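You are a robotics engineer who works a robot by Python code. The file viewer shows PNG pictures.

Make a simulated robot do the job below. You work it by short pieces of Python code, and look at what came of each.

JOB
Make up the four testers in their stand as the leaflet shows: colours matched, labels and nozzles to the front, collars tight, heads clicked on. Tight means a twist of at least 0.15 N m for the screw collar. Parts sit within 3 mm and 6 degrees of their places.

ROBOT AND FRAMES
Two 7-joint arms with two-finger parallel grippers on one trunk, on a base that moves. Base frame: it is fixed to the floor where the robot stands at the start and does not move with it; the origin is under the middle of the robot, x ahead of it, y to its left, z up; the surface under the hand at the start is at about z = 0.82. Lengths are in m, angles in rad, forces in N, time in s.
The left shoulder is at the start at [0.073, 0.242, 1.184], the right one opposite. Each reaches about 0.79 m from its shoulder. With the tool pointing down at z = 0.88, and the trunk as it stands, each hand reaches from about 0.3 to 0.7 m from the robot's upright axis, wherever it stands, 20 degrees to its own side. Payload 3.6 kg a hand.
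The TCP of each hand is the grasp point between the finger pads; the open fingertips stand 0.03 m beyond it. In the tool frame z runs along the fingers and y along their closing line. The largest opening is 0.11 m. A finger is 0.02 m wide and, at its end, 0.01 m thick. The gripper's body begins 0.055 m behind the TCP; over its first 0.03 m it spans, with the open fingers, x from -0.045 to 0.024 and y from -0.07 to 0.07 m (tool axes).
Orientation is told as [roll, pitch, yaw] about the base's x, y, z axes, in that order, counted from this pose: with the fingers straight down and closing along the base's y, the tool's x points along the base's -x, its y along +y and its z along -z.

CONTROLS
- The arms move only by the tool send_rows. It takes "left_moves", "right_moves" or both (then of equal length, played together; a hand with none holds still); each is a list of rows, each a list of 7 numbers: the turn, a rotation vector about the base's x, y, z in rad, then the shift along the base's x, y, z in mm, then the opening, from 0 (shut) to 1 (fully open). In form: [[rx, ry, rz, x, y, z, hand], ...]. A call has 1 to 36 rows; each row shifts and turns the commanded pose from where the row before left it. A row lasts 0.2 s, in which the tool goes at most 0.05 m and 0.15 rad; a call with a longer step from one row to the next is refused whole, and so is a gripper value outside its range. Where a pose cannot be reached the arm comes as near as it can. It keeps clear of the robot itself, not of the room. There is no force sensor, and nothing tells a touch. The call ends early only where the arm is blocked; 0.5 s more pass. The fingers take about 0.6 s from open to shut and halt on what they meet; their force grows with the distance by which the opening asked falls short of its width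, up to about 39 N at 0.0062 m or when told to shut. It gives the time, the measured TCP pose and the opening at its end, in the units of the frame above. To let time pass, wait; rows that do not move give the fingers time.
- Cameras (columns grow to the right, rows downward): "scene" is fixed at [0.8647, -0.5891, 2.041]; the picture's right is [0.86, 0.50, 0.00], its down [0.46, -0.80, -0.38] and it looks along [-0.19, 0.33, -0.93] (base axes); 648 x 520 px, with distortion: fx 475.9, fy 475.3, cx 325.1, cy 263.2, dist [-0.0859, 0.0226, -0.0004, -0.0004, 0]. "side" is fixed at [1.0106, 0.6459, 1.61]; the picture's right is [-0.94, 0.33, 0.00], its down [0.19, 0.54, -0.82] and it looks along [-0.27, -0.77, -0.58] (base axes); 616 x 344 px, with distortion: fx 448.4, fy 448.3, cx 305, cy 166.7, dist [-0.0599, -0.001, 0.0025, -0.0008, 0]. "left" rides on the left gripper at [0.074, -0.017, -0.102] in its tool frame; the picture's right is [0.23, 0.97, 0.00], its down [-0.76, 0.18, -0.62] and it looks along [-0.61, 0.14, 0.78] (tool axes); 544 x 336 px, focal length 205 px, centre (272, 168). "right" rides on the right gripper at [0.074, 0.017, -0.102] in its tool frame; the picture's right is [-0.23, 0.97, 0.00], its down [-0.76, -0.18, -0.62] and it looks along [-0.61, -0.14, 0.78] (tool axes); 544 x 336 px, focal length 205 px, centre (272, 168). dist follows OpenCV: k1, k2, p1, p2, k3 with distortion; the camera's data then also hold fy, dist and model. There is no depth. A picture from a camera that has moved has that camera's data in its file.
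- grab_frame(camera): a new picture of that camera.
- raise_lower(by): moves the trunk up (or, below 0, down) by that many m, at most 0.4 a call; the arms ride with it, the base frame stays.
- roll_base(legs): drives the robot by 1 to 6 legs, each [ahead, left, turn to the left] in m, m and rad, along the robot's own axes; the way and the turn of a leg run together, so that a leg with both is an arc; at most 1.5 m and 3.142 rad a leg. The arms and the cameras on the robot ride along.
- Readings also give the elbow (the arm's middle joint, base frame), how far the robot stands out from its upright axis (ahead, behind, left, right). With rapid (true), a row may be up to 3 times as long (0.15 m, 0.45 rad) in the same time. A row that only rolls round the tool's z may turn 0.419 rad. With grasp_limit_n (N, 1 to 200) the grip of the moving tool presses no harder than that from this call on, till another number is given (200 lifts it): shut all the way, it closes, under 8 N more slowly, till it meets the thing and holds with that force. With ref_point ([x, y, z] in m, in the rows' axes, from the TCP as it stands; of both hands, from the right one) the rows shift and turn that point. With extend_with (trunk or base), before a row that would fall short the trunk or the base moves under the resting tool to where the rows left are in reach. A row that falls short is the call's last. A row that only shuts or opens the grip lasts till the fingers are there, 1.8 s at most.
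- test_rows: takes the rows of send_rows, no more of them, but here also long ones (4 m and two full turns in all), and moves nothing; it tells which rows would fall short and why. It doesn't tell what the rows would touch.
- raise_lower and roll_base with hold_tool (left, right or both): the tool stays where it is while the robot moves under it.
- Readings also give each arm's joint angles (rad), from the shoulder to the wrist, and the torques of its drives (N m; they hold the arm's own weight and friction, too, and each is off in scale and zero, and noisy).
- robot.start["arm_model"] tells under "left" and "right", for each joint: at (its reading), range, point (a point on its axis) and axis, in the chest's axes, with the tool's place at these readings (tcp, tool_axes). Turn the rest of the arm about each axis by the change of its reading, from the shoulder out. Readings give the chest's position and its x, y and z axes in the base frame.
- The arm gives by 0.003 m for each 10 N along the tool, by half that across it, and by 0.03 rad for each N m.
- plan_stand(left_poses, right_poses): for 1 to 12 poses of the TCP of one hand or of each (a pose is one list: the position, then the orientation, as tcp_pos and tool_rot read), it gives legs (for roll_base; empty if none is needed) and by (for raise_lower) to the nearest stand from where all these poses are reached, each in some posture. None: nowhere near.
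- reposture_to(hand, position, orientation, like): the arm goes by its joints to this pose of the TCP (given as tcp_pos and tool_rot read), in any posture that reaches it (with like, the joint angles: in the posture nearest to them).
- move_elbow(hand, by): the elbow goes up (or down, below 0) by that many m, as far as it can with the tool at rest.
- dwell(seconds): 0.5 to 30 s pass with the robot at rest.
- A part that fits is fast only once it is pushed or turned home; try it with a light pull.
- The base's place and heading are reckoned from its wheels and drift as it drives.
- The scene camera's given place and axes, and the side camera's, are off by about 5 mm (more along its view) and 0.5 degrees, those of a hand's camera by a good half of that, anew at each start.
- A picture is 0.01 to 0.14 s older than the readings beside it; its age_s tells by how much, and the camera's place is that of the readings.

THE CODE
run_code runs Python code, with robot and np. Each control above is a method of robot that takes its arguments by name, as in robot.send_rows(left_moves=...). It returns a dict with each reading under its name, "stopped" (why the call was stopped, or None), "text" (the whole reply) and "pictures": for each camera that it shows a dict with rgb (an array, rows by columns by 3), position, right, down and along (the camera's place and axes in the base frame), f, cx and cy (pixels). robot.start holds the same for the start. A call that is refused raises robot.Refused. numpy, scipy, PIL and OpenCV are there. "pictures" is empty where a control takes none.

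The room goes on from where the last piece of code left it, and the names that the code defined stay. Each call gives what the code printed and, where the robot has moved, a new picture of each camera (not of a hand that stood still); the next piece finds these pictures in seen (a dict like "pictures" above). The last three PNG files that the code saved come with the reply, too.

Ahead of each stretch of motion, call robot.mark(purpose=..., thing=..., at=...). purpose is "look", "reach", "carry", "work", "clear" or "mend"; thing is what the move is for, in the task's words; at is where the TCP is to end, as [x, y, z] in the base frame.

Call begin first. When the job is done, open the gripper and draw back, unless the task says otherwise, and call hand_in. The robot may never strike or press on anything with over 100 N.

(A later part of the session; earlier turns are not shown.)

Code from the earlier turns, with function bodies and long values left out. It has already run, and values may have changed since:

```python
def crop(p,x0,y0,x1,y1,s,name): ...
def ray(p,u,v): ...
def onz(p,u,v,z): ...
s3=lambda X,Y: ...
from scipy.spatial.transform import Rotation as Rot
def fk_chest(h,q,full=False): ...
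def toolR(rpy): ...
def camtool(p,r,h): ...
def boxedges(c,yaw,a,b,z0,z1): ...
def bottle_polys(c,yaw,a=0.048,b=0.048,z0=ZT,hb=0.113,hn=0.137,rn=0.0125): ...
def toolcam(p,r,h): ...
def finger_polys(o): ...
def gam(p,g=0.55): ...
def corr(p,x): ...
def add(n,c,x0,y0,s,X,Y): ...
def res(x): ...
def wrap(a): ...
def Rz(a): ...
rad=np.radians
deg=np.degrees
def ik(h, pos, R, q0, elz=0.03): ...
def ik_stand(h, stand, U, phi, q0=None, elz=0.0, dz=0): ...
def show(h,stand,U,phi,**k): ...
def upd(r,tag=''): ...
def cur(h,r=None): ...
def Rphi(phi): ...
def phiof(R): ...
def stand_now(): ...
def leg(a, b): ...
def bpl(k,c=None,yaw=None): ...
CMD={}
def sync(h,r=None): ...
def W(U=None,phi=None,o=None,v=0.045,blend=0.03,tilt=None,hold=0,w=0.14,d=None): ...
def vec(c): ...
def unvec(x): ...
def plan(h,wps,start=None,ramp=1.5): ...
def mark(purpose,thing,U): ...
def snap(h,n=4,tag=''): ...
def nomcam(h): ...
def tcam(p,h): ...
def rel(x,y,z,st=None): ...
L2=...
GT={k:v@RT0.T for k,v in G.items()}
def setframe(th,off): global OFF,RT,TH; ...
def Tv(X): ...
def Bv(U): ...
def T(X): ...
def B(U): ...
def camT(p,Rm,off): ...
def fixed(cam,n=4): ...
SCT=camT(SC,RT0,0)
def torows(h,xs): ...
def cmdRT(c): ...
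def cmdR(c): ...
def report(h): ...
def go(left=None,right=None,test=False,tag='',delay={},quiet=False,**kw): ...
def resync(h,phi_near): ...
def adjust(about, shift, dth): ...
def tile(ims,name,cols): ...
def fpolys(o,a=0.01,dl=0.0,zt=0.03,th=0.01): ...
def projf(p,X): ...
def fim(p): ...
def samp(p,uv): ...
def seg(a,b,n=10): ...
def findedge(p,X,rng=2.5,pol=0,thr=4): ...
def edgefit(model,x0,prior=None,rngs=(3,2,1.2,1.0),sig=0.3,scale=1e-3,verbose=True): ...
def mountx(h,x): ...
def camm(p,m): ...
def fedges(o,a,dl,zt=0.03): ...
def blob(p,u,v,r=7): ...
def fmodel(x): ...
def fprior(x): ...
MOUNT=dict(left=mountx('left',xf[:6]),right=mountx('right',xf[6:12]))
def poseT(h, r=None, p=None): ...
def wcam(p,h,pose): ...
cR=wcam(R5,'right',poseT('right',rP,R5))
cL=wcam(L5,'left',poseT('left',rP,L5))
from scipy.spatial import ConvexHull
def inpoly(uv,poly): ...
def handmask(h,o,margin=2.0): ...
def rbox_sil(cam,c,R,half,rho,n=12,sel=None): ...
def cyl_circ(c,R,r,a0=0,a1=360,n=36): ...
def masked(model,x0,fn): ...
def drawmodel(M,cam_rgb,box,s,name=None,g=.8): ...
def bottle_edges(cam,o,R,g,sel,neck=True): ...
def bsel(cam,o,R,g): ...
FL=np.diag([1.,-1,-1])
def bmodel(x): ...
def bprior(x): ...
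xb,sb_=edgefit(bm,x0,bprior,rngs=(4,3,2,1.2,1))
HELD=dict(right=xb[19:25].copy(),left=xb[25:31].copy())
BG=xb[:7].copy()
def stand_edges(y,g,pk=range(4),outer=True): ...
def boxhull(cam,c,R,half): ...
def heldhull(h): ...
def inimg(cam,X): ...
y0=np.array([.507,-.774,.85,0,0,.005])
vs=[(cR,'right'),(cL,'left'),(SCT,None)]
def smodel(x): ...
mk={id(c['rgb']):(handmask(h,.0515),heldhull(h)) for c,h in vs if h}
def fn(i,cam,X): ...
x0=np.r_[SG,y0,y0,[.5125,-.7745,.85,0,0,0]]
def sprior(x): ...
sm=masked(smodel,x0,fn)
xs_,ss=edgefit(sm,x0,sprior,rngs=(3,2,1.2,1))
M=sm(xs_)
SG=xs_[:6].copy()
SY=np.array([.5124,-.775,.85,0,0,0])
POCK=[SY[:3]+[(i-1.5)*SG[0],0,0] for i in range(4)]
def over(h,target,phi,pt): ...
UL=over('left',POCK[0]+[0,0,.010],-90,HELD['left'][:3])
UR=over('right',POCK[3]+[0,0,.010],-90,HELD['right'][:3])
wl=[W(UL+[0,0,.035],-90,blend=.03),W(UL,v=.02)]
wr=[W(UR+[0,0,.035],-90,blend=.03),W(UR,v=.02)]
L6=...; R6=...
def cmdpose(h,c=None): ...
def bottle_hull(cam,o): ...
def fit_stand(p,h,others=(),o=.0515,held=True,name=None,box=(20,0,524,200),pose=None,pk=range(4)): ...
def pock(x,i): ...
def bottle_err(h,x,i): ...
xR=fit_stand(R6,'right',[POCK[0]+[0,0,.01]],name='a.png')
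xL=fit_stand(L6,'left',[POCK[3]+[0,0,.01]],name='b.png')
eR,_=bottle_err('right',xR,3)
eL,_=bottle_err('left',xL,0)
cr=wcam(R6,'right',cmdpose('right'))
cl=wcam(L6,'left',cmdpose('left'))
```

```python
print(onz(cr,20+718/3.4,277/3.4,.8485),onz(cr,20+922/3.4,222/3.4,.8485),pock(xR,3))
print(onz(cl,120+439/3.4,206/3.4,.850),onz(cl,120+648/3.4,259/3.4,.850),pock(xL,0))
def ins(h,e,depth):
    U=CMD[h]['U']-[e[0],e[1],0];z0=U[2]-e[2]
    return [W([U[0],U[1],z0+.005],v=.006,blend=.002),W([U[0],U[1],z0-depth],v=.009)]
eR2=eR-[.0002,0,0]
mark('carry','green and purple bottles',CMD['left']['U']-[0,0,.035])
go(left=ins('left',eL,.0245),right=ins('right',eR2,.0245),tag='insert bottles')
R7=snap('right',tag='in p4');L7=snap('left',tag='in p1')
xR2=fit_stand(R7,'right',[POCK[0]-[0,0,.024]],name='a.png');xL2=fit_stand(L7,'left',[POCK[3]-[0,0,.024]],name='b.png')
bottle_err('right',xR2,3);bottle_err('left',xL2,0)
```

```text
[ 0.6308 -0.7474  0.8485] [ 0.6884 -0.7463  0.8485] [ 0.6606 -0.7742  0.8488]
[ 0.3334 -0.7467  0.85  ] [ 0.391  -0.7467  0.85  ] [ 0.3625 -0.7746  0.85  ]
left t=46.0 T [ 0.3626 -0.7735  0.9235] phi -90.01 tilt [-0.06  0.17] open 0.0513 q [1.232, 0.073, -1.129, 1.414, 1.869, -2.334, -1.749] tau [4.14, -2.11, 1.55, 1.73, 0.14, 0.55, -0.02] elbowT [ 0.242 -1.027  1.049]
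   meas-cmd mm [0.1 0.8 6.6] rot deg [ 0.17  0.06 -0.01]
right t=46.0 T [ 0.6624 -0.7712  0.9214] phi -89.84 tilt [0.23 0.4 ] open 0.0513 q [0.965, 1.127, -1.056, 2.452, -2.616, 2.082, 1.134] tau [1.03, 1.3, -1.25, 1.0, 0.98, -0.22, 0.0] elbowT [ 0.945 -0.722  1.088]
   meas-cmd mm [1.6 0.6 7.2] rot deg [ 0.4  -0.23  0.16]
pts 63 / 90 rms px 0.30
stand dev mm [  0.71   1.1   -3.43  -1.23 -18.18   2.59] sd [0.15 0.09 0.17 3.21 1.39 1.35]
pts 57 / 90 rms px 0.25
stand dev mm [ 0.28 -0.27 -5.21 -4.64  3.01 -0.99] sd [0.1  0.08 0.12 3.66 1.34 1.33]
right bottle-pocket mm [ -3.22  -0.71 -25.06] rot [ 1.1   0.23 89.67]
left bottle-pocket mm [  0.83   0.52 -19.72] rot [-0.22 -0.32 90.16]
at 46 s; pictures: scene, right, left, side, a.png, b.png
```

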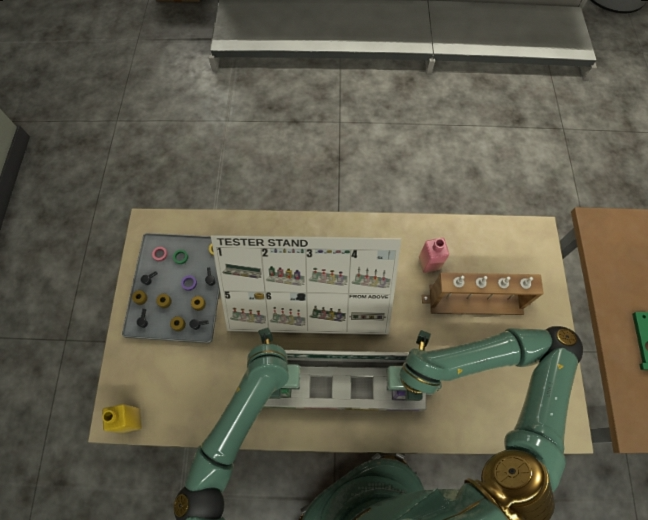

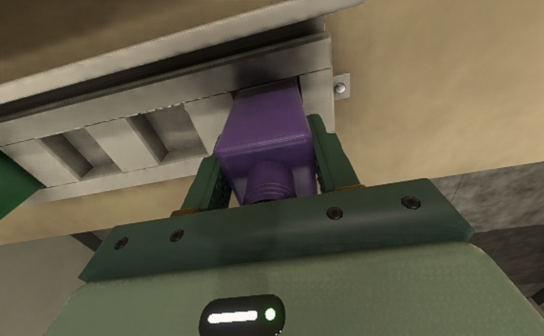

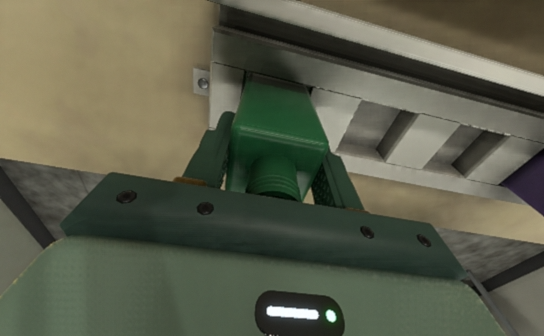

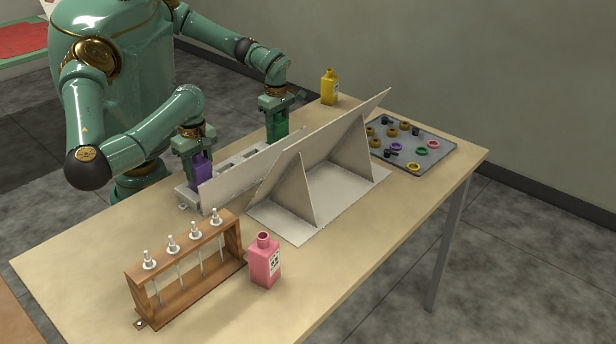

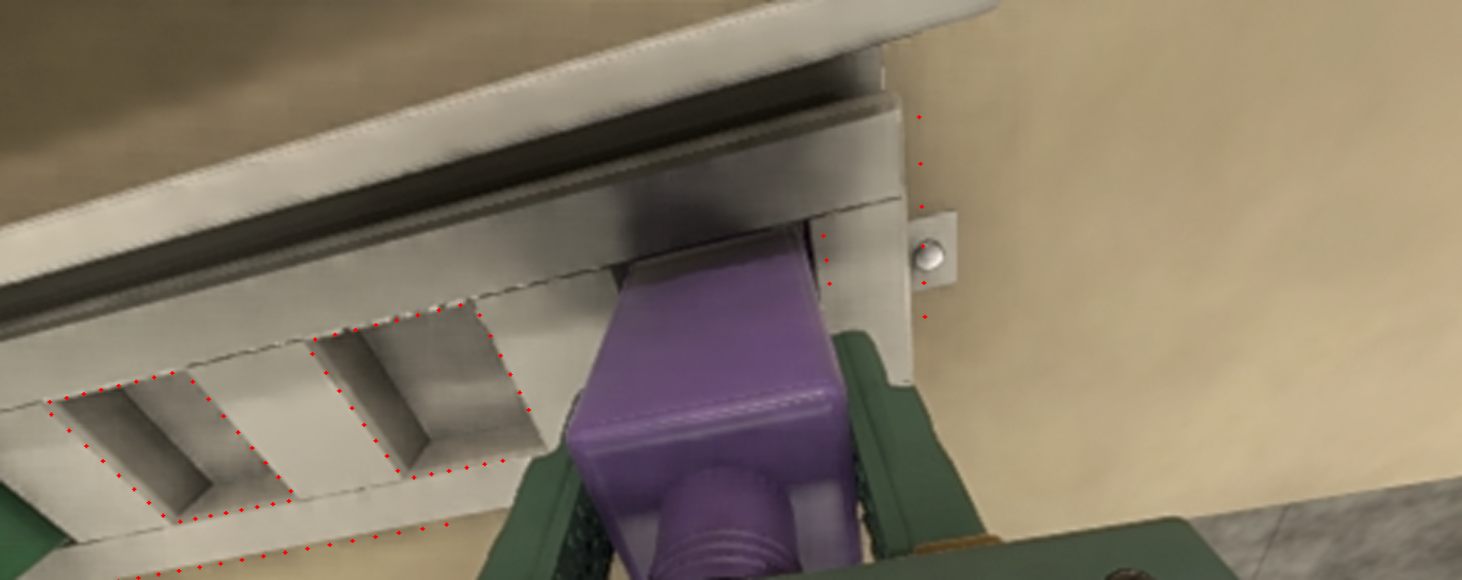

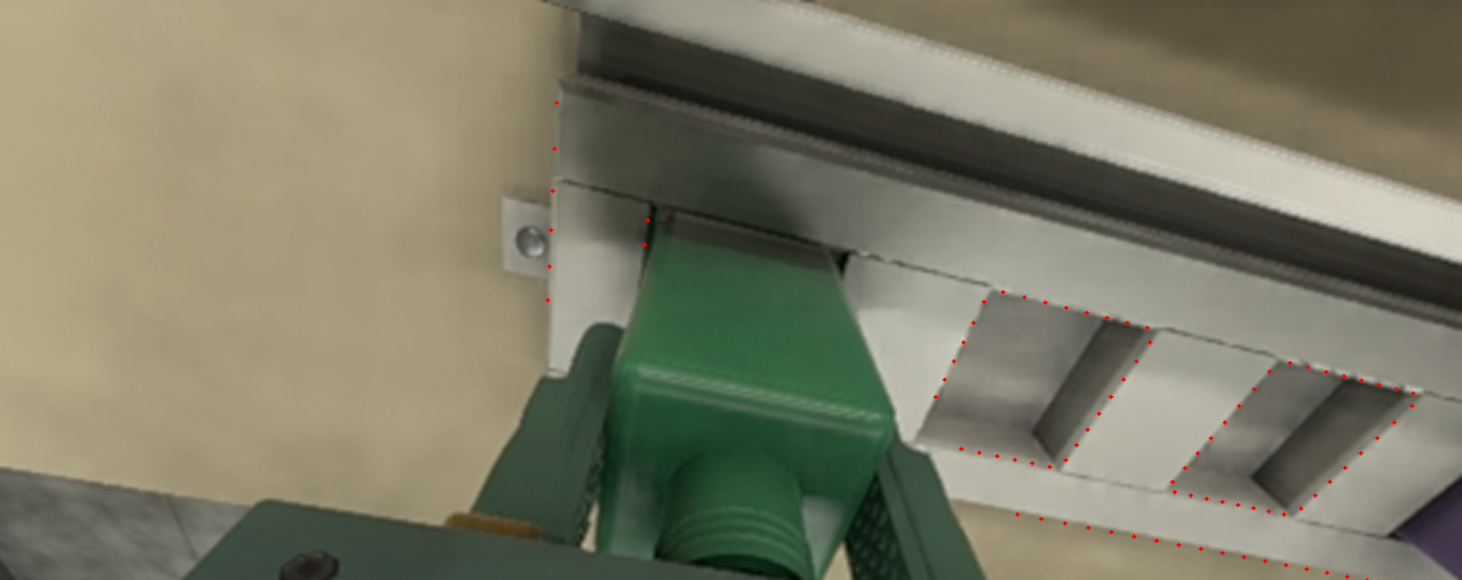

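```python
ZF=0.8305
Uy=np.r_[GT['yellow_top'][:2],1.0];Up=np.r_[GT['pink_top'][:2],1.0]
rel_l=[W(d=[0,0,.0055],blend=-1),W(o=.072,hold=2)];rel_r=[W(d=[0,0,.006],blend=-1),W(o=.072,hold=2)]
wl=[W(d=[0,0,.095],blend=.035),W(Uy+[.05,.01,.015],-77,.08),W(Uy,-75)]
wr=[W(d=[0,0,.10],blend=.035),W([.75,-.62,1.055],-80,.08,blend=.05),W([.752,-.445,1.055],-76,blend=.03),W(Up)]
ok=go(left=rel_l+wl+[W(d=[0,0,-.088])],right=rel_r+wr+[W(d=[0,0,-.088])],test=True)
U3=POCK[2]+[0,0,.072];U2=POCK[1]+[0,0,.072]
go(left=[W(Uy+[0,0,.07],-75),W(U3+[0,0,.15],90),W(U3)],test=True)
go(right=[W(Up+[0,0,.10],-76),W([.75,-.68,1.10],-20),W(U2+[0,0,.16],90),W(U2)],test=True)
```

```text
18 rows; every row is in reach
34 rows; left hand would fall short: row 31, 32, 33, 34 (row 31: the arm would meet the other arm; short by 0.035 m and 0.035 rad; another posture of the arm reaches the last pose; with extend_with the robot looks for a place from which the rows are in reach)
34 rows; right hand would fall short: row 31 (row 31: the arm would meet the other arm; short by 0.044 m and 0.017 rad; another posture of the arm reaches the last pose; with extend_with the robot looks for a place from which the rows are in reach)
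at 46 s; pictures: scene, side
```

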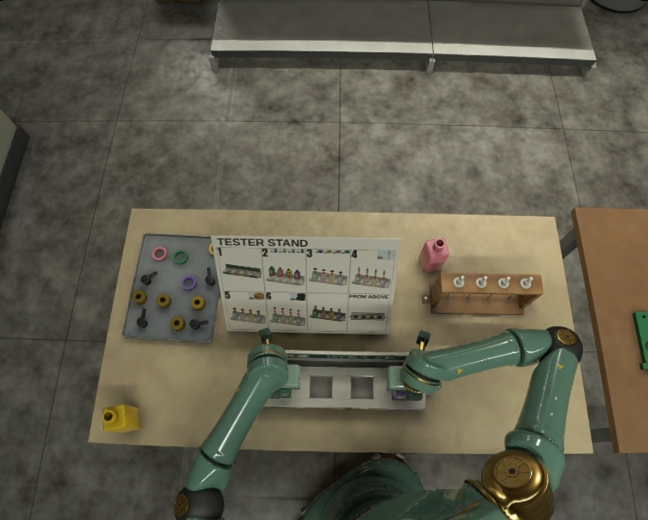

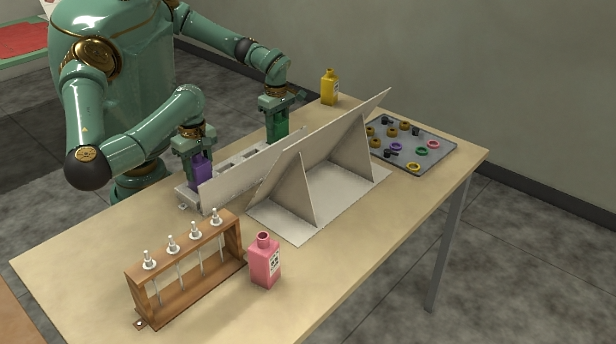

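```python
mark('clear','green and purple bottles',CMD['left']['U']+[0,0,.006])
go(left=rel_l,right=rel_r,tag='release',quiet=True)
mark('reach','yellow and pink bottles',Uy)
go(left=wl,right=wr,tag='hover yellow pink')
R8=snap('right',tag='hover pink');L8=snap('left',tag='hover yellow')
def fit_bottle(p,h,o,U0,yaw0,name=None,pose=None,z0=.82):
    c=wcam(p,h,pose or cmdpose(h));f=handmask(h,o);x0=np.r_[U0[:2],z0,0,0,rad(yaw0)]
    Rf=lambda x:Rot.from_euler('zyx',x[[5,4,3]]).as_matrix()
    sel=bsel(c,x0[:3],Rf(x0),BG);nk=projf(c,x0[:3]+[0,0,.135])[0]
    model=lambda x:[(c,e) for e in bottle_edges(c,x[:3],Rf(x),BG,sel)]
    def fn(i,cam,X):
        uv=projf(cam,X);return f(uv)&inimg(cam,X)&((len(X)!=12)|(np.linalg.norm(uv-nk,axis=1)>21))
    m=masked(model,x0,fn);x,s=edgefit(m,x0,lambda x:np.r_[(x[2]-z0)/.002,x[3:5]/.006],rngs=(5,4,3,2,1.2,1))
    print('bottle',x[:3],'tilt',deg(x[3:5]),'yaw',deg(x[5]))
    return x,drawmodel(m(x),p['rgb'],(205,30,345,180),5,name)
xy,a=fit_bottle(L8,'left',.08,GT['yellow_top'],15);xp,b=fit_bottle(R8,'right',.08,GT['pink_top'],14);tile([a,b],'a.png',2)
```

```text
left t=50.0 T [-0.0077 -0.8678  0.9987] phi -75.23 tilt [ 0.41 -0.19] open 0.0802 q [1.429, 0.496, -0.778, 0.871, 1.833, -2.381, -2.433] tau [11.63, 0.87, 4.28, 4.75, -0.21, 0.25, -0.03] elbowT [ 0.134 -1.112  1.125]
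   meas-cmd mm [-1.   1.1 -1.3] rot deg [-0.19 -0.41 -0.23]
right t=50.0 T [ 0.7526 -0.4297  0.9967] phi -75.92 tilt [ 0.06 -0.22] open 0.0799 q [1.477, 1.007, -1.112, 1.033, -2.548, 2.133, -0.38] tau [13.61, 3.21, 5.32, 1.72, 0.03, -0.09, -0.03] elbowT [ 0.89  -0.681  1.155]
   meas-cmd mm [ 0.9 -0.9 -3.3] rot deg [-0.22 -0.06  0.08]
pts 127 / 134 rms px 0.18
bottle [-0.0062 -0.8689  0.8196] tilt [0.181  0.3864] yaw 14.230957453854042
pts 119 / 134 rms px 0.18
bottle [ 0.7508 -0.4287  0.8223] tilt [-0.3941 -0.4026] yaw 12.631663392133715
at 50 s; pictures: scene, right, left, side, a.png
```

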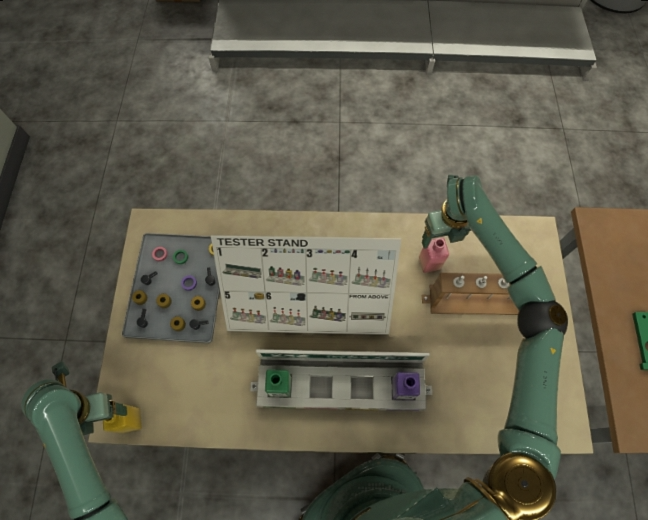

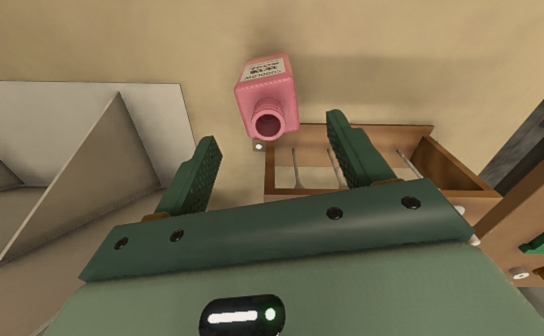

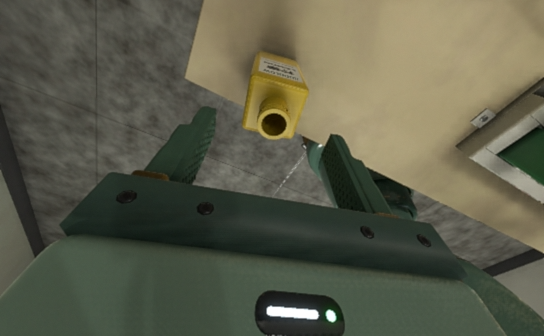

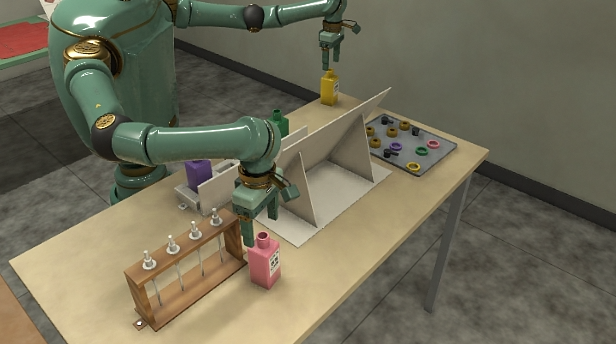

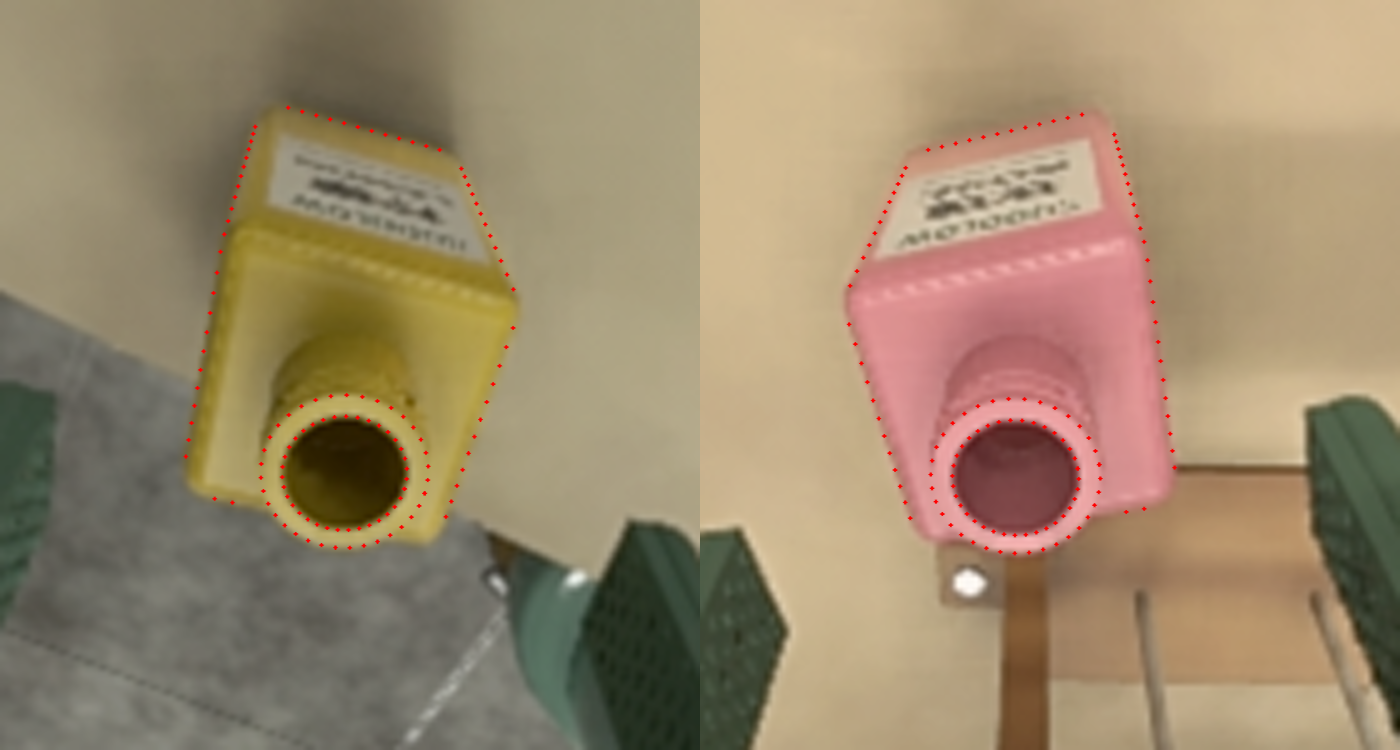

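```python
UgL=np.array([-.0055,-.8692,.9125]);UgR=np.array([.7501,-.4281,.9135])
mark('reach','yellow and pink bottles',UgL)
go(left=[W(UgL,-75.7,v=.03,blend=-1),W(o=0)],right=[W(UgR,-77.3,v=.03,blend=-1),W(o=0)],tag='grip yellow pink')
R9=snap('right',tag='grip pink');L9=snap('left',tag='grip yellow')
def fit_held(p,h,z0=.0915,name=None):
    c=tcam(p,h);x0=np.r_[0,0,z0,0,0,0];Rf=lambda x:Rot.from_rotvec(x[3:]).as_matrix()@FL
    sel=bsel(c,x0[:3],FL,BG);model=lambda x:[(c,e) for e in bottle_edges(c,x[:3],Rf(x),BG,sel,False)]
    m=masked(model,x0,lambda i,cam,X:projf(cam,X)[:,1]<150)
    x,s=edgefit(m,x0,lambda x:np.r_[x[1]/.0002,(x[2]-z0)/.0015,x[3:5]/.005,x[5]/.003],rngs=(4,3,2,1.2,1));print('held',x*1000)
    return x,drawmodel(m(x),p['rgb'],(205,50,345,200),5,name)
HELD['left'],a=fit_held(L9,'left');HELD['right'],b=fit_held(R9,'right');tile([a,b],'a.png',2)
```

```text
left t=53.5 T [-0.004  -0.871   0.9108] phi -75.52 tilt [-0.03 -0.13] open 0.0512 q [1.274, 0.487, -0.766, 0.859, 1.621, -2.121, -2.621] tau [12.19, 0.74, 4.59, 5.01, -0.2, 0.29, -0.16] elbowT [ 0.144 -1.118  1.082]
   meas-cmd mm [ 1.5 -1.8 -1.7] rot deg [-0.13  0.03  0.18]
right t=53.5 T [ 0.7512 -0.4295  0.9115] phi -77.24 tilt [0.39 0.09] open 0.0516 q [1.276, 0.962, -1.04, 0.979, -2.48, 1.901, -0.258] tau [14.18, 4.59, 5.17, 1.74, 0.06, -0.04, -0.12] elbowT [ 0.886 -0.687  1.114]
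   meas-cmd mm [ 1.1 -1.4 -2. ] rot deg [ 0.09 -0.39  0.06]
pts 39 / 40 rms px 0.19
held [ 1.5558 -0.2498 95.1872  1.8731 -1.0269  0.8377]
pts 37 / 39 rms px 0.21
held [ 0.4172  0.2328 91.8145 -1.1679  1.4265  0.3874]
at 53 s; pictures: scene, right, left, side, a.png
```

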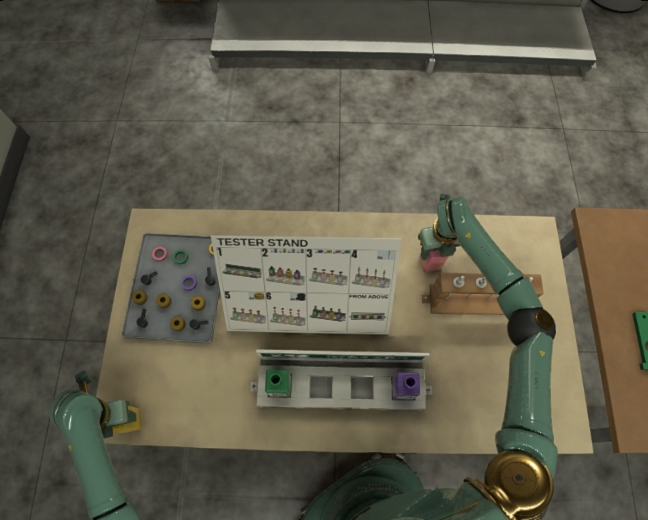

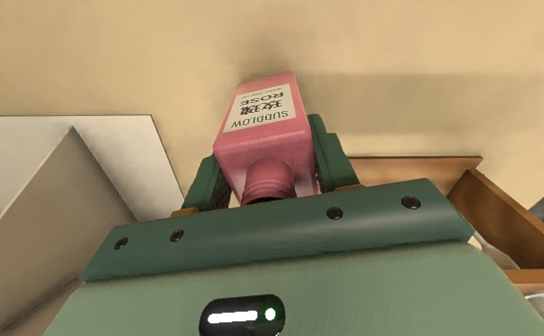

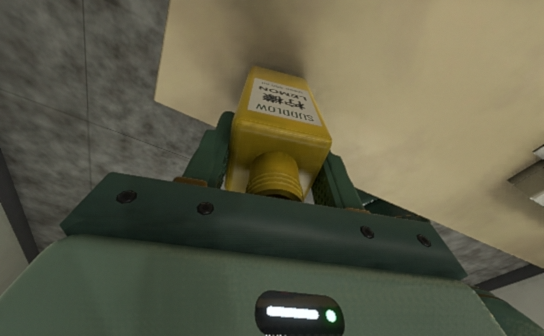

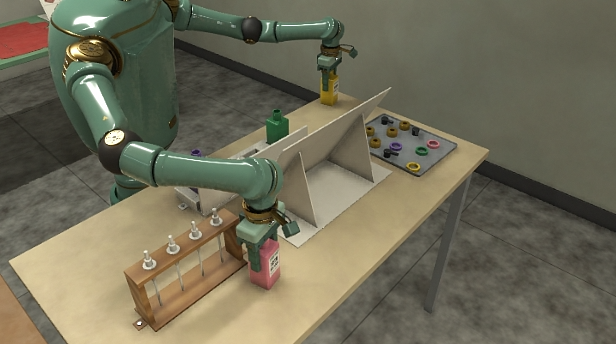

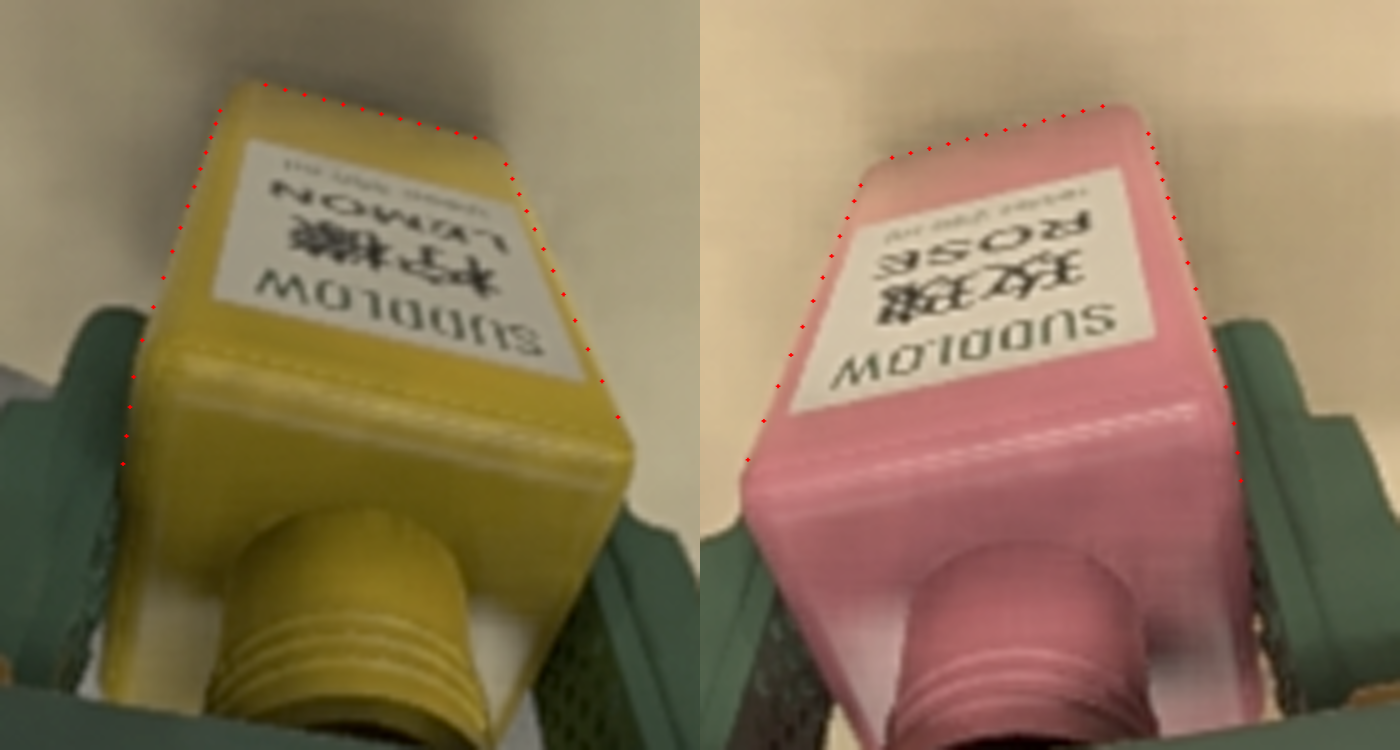

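```python
HELD['left']=np.r_[.002,0,.0925,0,0,0]
UL=over('left',POCK[2]+[0,0,.010],90,HELD['left'][:3])
wl=[W(d=[0,0,.07],phi=-65,blend=.04),W([.27,-.83,1.08],25,blend=.06),W([UL[0],UL[1],1.08],90,blend=.03),W(UL,v=.03)]
wr=[W([.750,-.428,1.105],-60,blend=.03),W([.76,-.60,1.105],0,blend=.04),W([.78,-.70,1.095],45)]
if go(left=wl+[W(d=[0,0,-.03])],right=wr,test=True):
    mark('carry','yellow and pink bottles',UL)
    go(left=wl,right=wr,tag='hover p3')
    L10=snap('left',tag='hover p3');R10=snap('right',tag='pink wait')
    crop(gam(L10,.8),20,0,524,200,2.9,'a.png')
```

```text
27 rows; every row is in reach
left t=59.4 T [ 0.5621 -0.7728  0.9543] phi 89.95 tilt [-0.17  0.29] open 0.0512 q [1.874, -0.354, -1.873, 1.3, 2.255, -1.515, 1.417] tau [8.4, 1.07, 7.78, -2.06, -0.18, 0.25, -0.07] elbowT [ 0.348 -0.955  1.223]
   meas-cmd mm [-0.6  0.2  1.8] rot deg [ 0.29  0.17 -0.05]
right t=59.4 T [ 0.7817 -0.7008  1.0947] phi 44.69 tilt [-0.08  0.08] open 0.0516 q [1.918, 1.613, -1.374, 2.314, -2.194, 2.375, -1.883] tau [4.53, -2.49, 5.16, -1.72, 0.12, -0.01, -0.08] elbowT [ 1.041 -0.787  1.195]
   meas-cmd mm [ 1.7 -0.8 -0.3] rot deg [ 0.08  0.08 -0.31]
at 59 s; pictures: scene, right, left, side, a.png
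```

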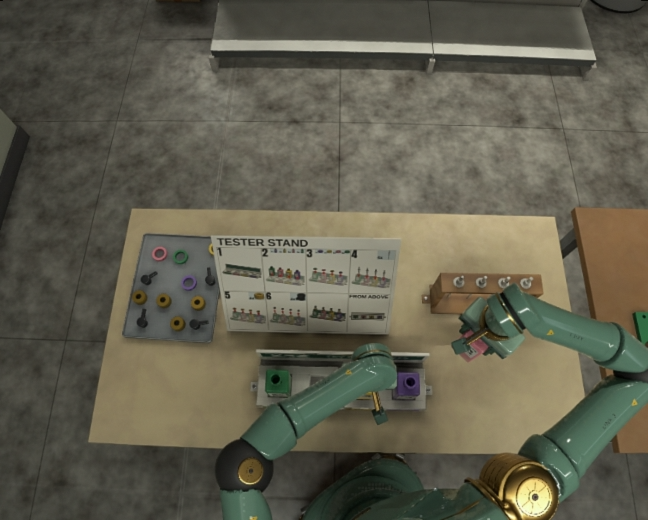

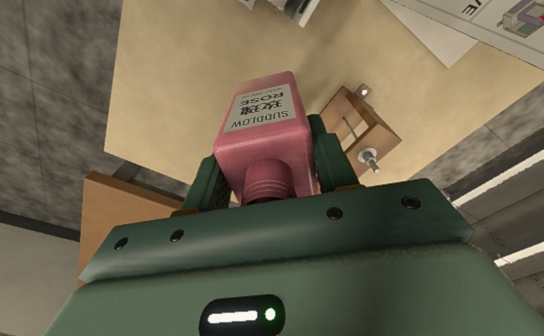

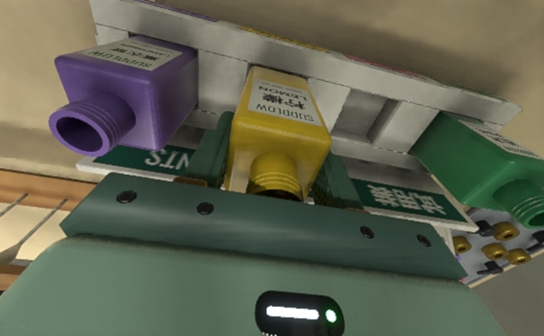

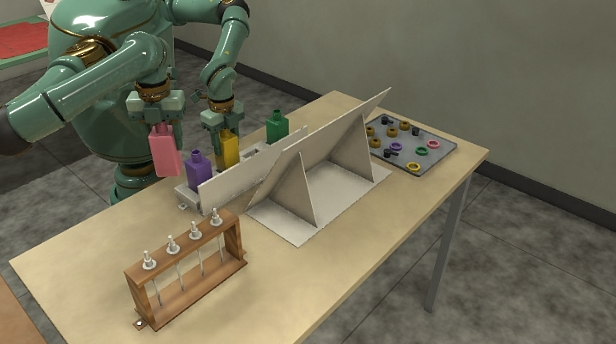

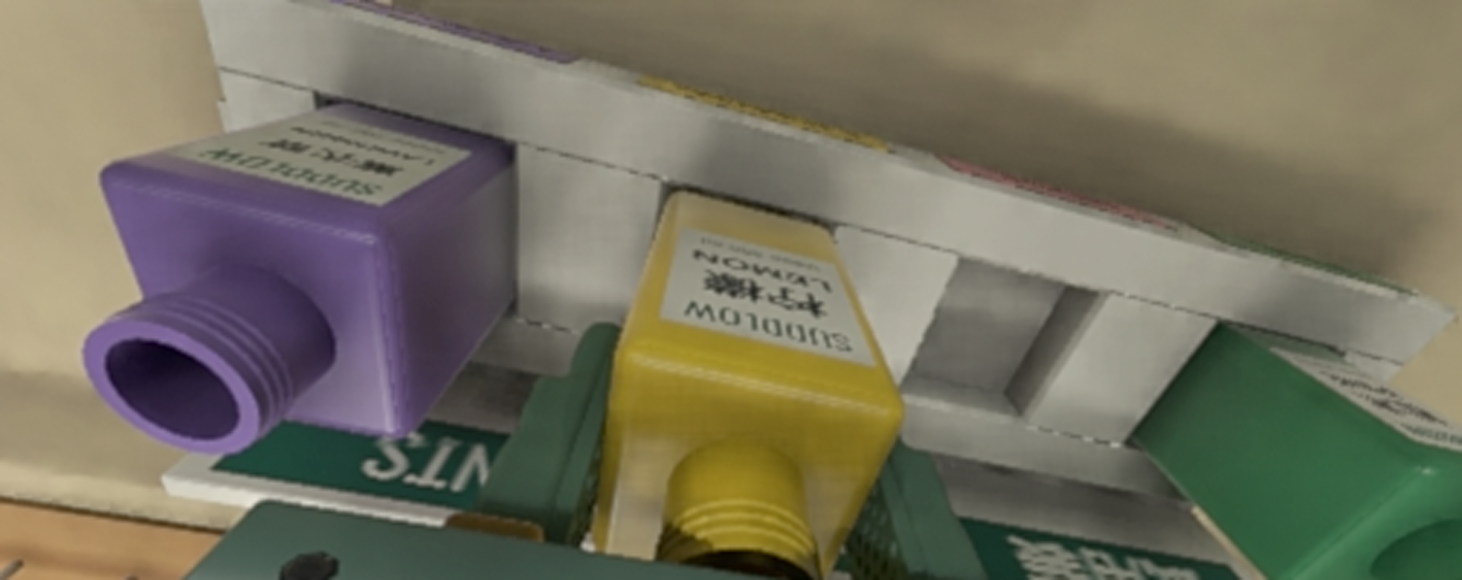

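```python
def fit_held(p,h,z0=.0915,name=None,sz=.0007):
    c=tcam(p,h);x0=np.r_[0,0,z0,0,0,0];Rf=lambda x:Rot.from_rotvec(x[3:]).as_matrix()@FL
    sel=bsel(c,x0[:3],FL,BG);model=lambda x:[(c,e) for e in bottle_edges(c,x[:3],Rf(x),BG,sel,False)]
    m=masked(model,x0,lambda i,cam,X:projf(cam,X)[:,1]<150)
    x,s=edgefit(m,x0,lambda x:np.r_[x[1]/.0002,(x[2]-z0)/sz,x[3:5]/.005,x[5]/.003],rngs=(4,3,2,1.2,1));print('held',x*1000)
    return x,drawmodel(m(x),p['rgb'],(205,50,345,200),5,name)
HELD['left'],a=fit_held(L10,'left',.0925);HELD['right'],b=fit_held(R10,'right',.0918)
xL=fit_stand(L10,'left',[POCK[3]-[0,0,.02],POCK[0]-[0,0,.02]],name='a.png');eL,_=bottle_err('left',xL,2)
cl=wcam(L10,'left',cmdpose('left'))
for uv in((218,68),(314,92),(517,143),(660,179),(836,226),(957,254),(1101,290),(1216,320),(1404,366)): print(onz(cl,20+uv[0]/2.9,uv[1]/2.9,xL[2]))
print([pock(xL,i) for i in range(4)])
```

```text
pts 38 / 40 rms px 0.16
held [ 2.3186 -0.0687 92.9617  1.0497  2.2224  1.0966]
pts 38 / 39 rms px 0.19
held [-0.0231 -0.0479 93.0052  1.71    0.2252 -1.0222]
pts 69 / 78 rms px 0.31
stand dev mm [-0.33  2.2  -1.09 -3.84 -7.06 -5.  ] sd [0.15 0.05 0.16 3.88 1.17 0.5 ]
left bottle-pocket mm [ 0.4  -2.26 10.27] rot [ -0.34   0.09 -89.78]
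[ 0.7176 -0.7991  0.8489]
[ 0.6924 -0.7992  0.8489]
[ 0.6354 -0.7993  0.8489]
[ 0.592  -0.7993  0.8489]
[ 0.5341 -0.7986  0.8489]
[ 0.4918 -0.7994  0.8489]
[ 0.4375 -0.7996  0.8489]
[ 0.3909 -0.7993  0.8489]
[ 0.3088 -0.7999  0.8489]
[array([ 0.3611, -0.7721,  0.8478]), array([ 0.4617, -0.7726,  0.8486]), array([ 0.5624, -0.7731,  0.8493]), array([ 0.663 , -0.7736,  0.85  ])]
at 59 s; pictures: a.png
```

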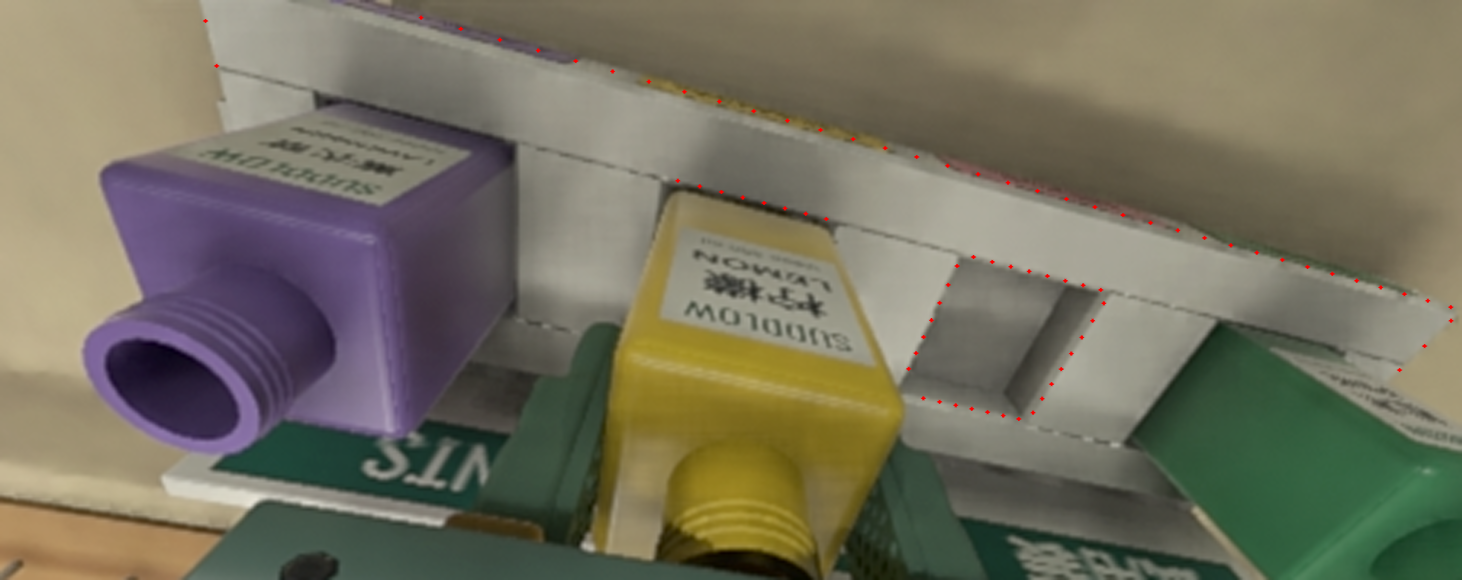

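```python
e=np.array([-.0001,-.0027,.0103])
mark('carry','yellow bottle',CMD['left']['U']-[0,0,.03])
go(left=ins('left',e,.0205),tag='insert yellow')
L11=snap('left',tag='in p3');crop(gam(L11,.8),20,0,524,200,2.9,'a.png')
```

```text
left t=60.9 T [ 0.5626 -0.769   0.9225] phi 90.30 tilt [-0.17 -0.  ] open 0.0512 q [1.799, -0.375, -1.915, 1.251, 2.196, -1.478, 1.391] tau [8.52, 0.71, 7.67, -2.71, -0.45, 0.26, -0.24] elbowT [ 0.353 -0.95   1.197]
   meas-cmd mm [-0.2  1.3  0.8] rot deg [-0.    0.17  0.3 ]
at 61 s; pictures: scene, left, side, a.png
```

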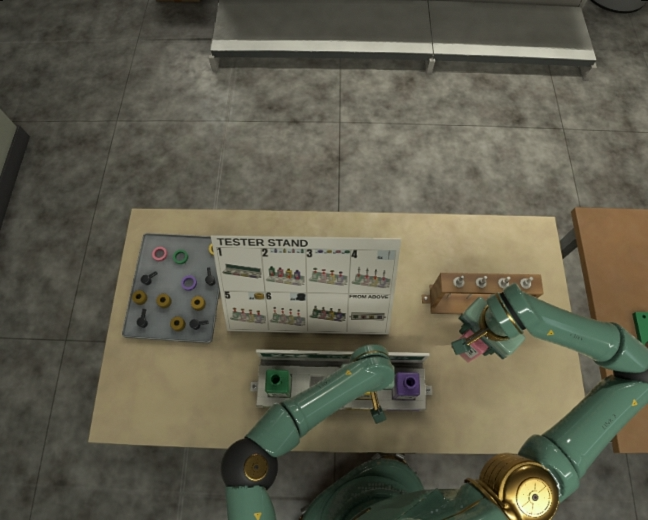

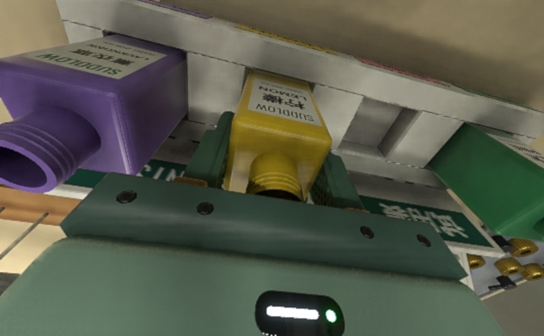

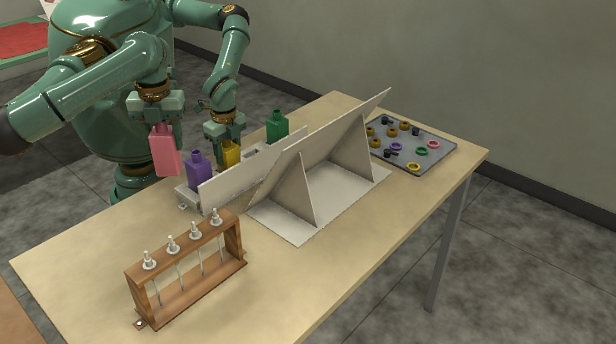

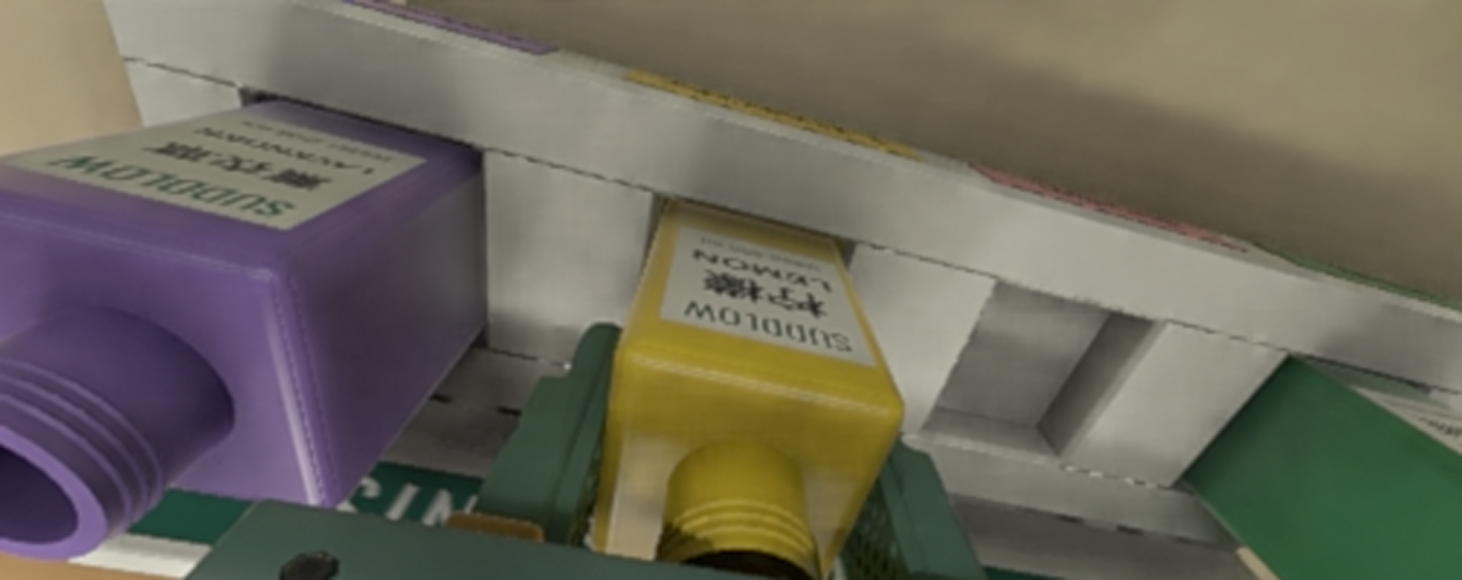

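```python
UR=over('right',POCK[1]+[-.0015,0,.010],90,HELD['right'][:3])
Ut=rel(.42,.2,1.03)
wl=[W(o=.072,hold=2),W(d=[0,0,.105],blend=.035),W(Ut,80,.056)]
wr=[W([UR[0],UR[1],1.085],90,blend=.03),W(UR,v=.03)]
if go(left=wl,right=wr+[W(d=[0,0,-.03])],delay=dict(right=7),test=True):
    mark('carry','pink bottle',UR)
    go(left=wl,right=wr,delay=dict(right=7),tag='hover p2')
    R11=snap('right',tag='hover p2')
    HELD['right'],b=fit_held(R11,'right',.0922)
    xR=fit_stand(R11,'right',[POCK[i]-[0,0,.02] for i in(0,2,3)],name='a.png');eR,_=bottle_err('right',xR,1)
    crop(gam(R11,.8),190,30,350,130,9,'b.png')
```

```text
21 rows; every row is in reach
left t=65.5 T [ 0.2371 -0.9525  1.029 ] phi 80.10 tilt [-0.23  0.33] open 0.0566 q [2.04, 0.843, -1.836, 2.096, 2.272, -1.74, 0.956] tau [7.19, -2.91, 7.65, -1.72, -0.16, 0.2, -0.12] elbowT [ 0.101 -1.209  1.248]
   meas-cmd mm [ 1.  -0.1 -1. ] rot deg [0.33 0.23 0.1 ]
right t=65.5 T [ 0.4621 -0.7774  0.9512] phi 89.95 tilt [-0.17 -0.23] open 0.0516 q [1.621, 0.508, -1.6, 1.918, -2.257, 1.845, -1.689] tau [15.01, 0.25, 6.75, 0.61, 0.08, -0.02, -0.06] elbowT [ 0.733 -0.676  1.157]
   meas-cmd mm [ 1.6 -2.4 -1.8] rot deg [-0.23  0.17 -0.05]
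pts 39 / 39 rms px 0.22
held [ 0.0391 -0.0988 92.3754  1.2002 -3.2739 -0.6617]
pts 34 / 50 rms px 0.19
stand dev mm [-0.26  1.67  2.39 -0.73 -1.13  2.78] sd [0.9  0.07 0.41 4.88 4.92 0.76]
right bottle-pocket mm [-1.19 -1.6   8.29] rot [  0.     0.23 -90.12]
at 66 s; pictures: scene, right, left, side, a.png, b.png
```

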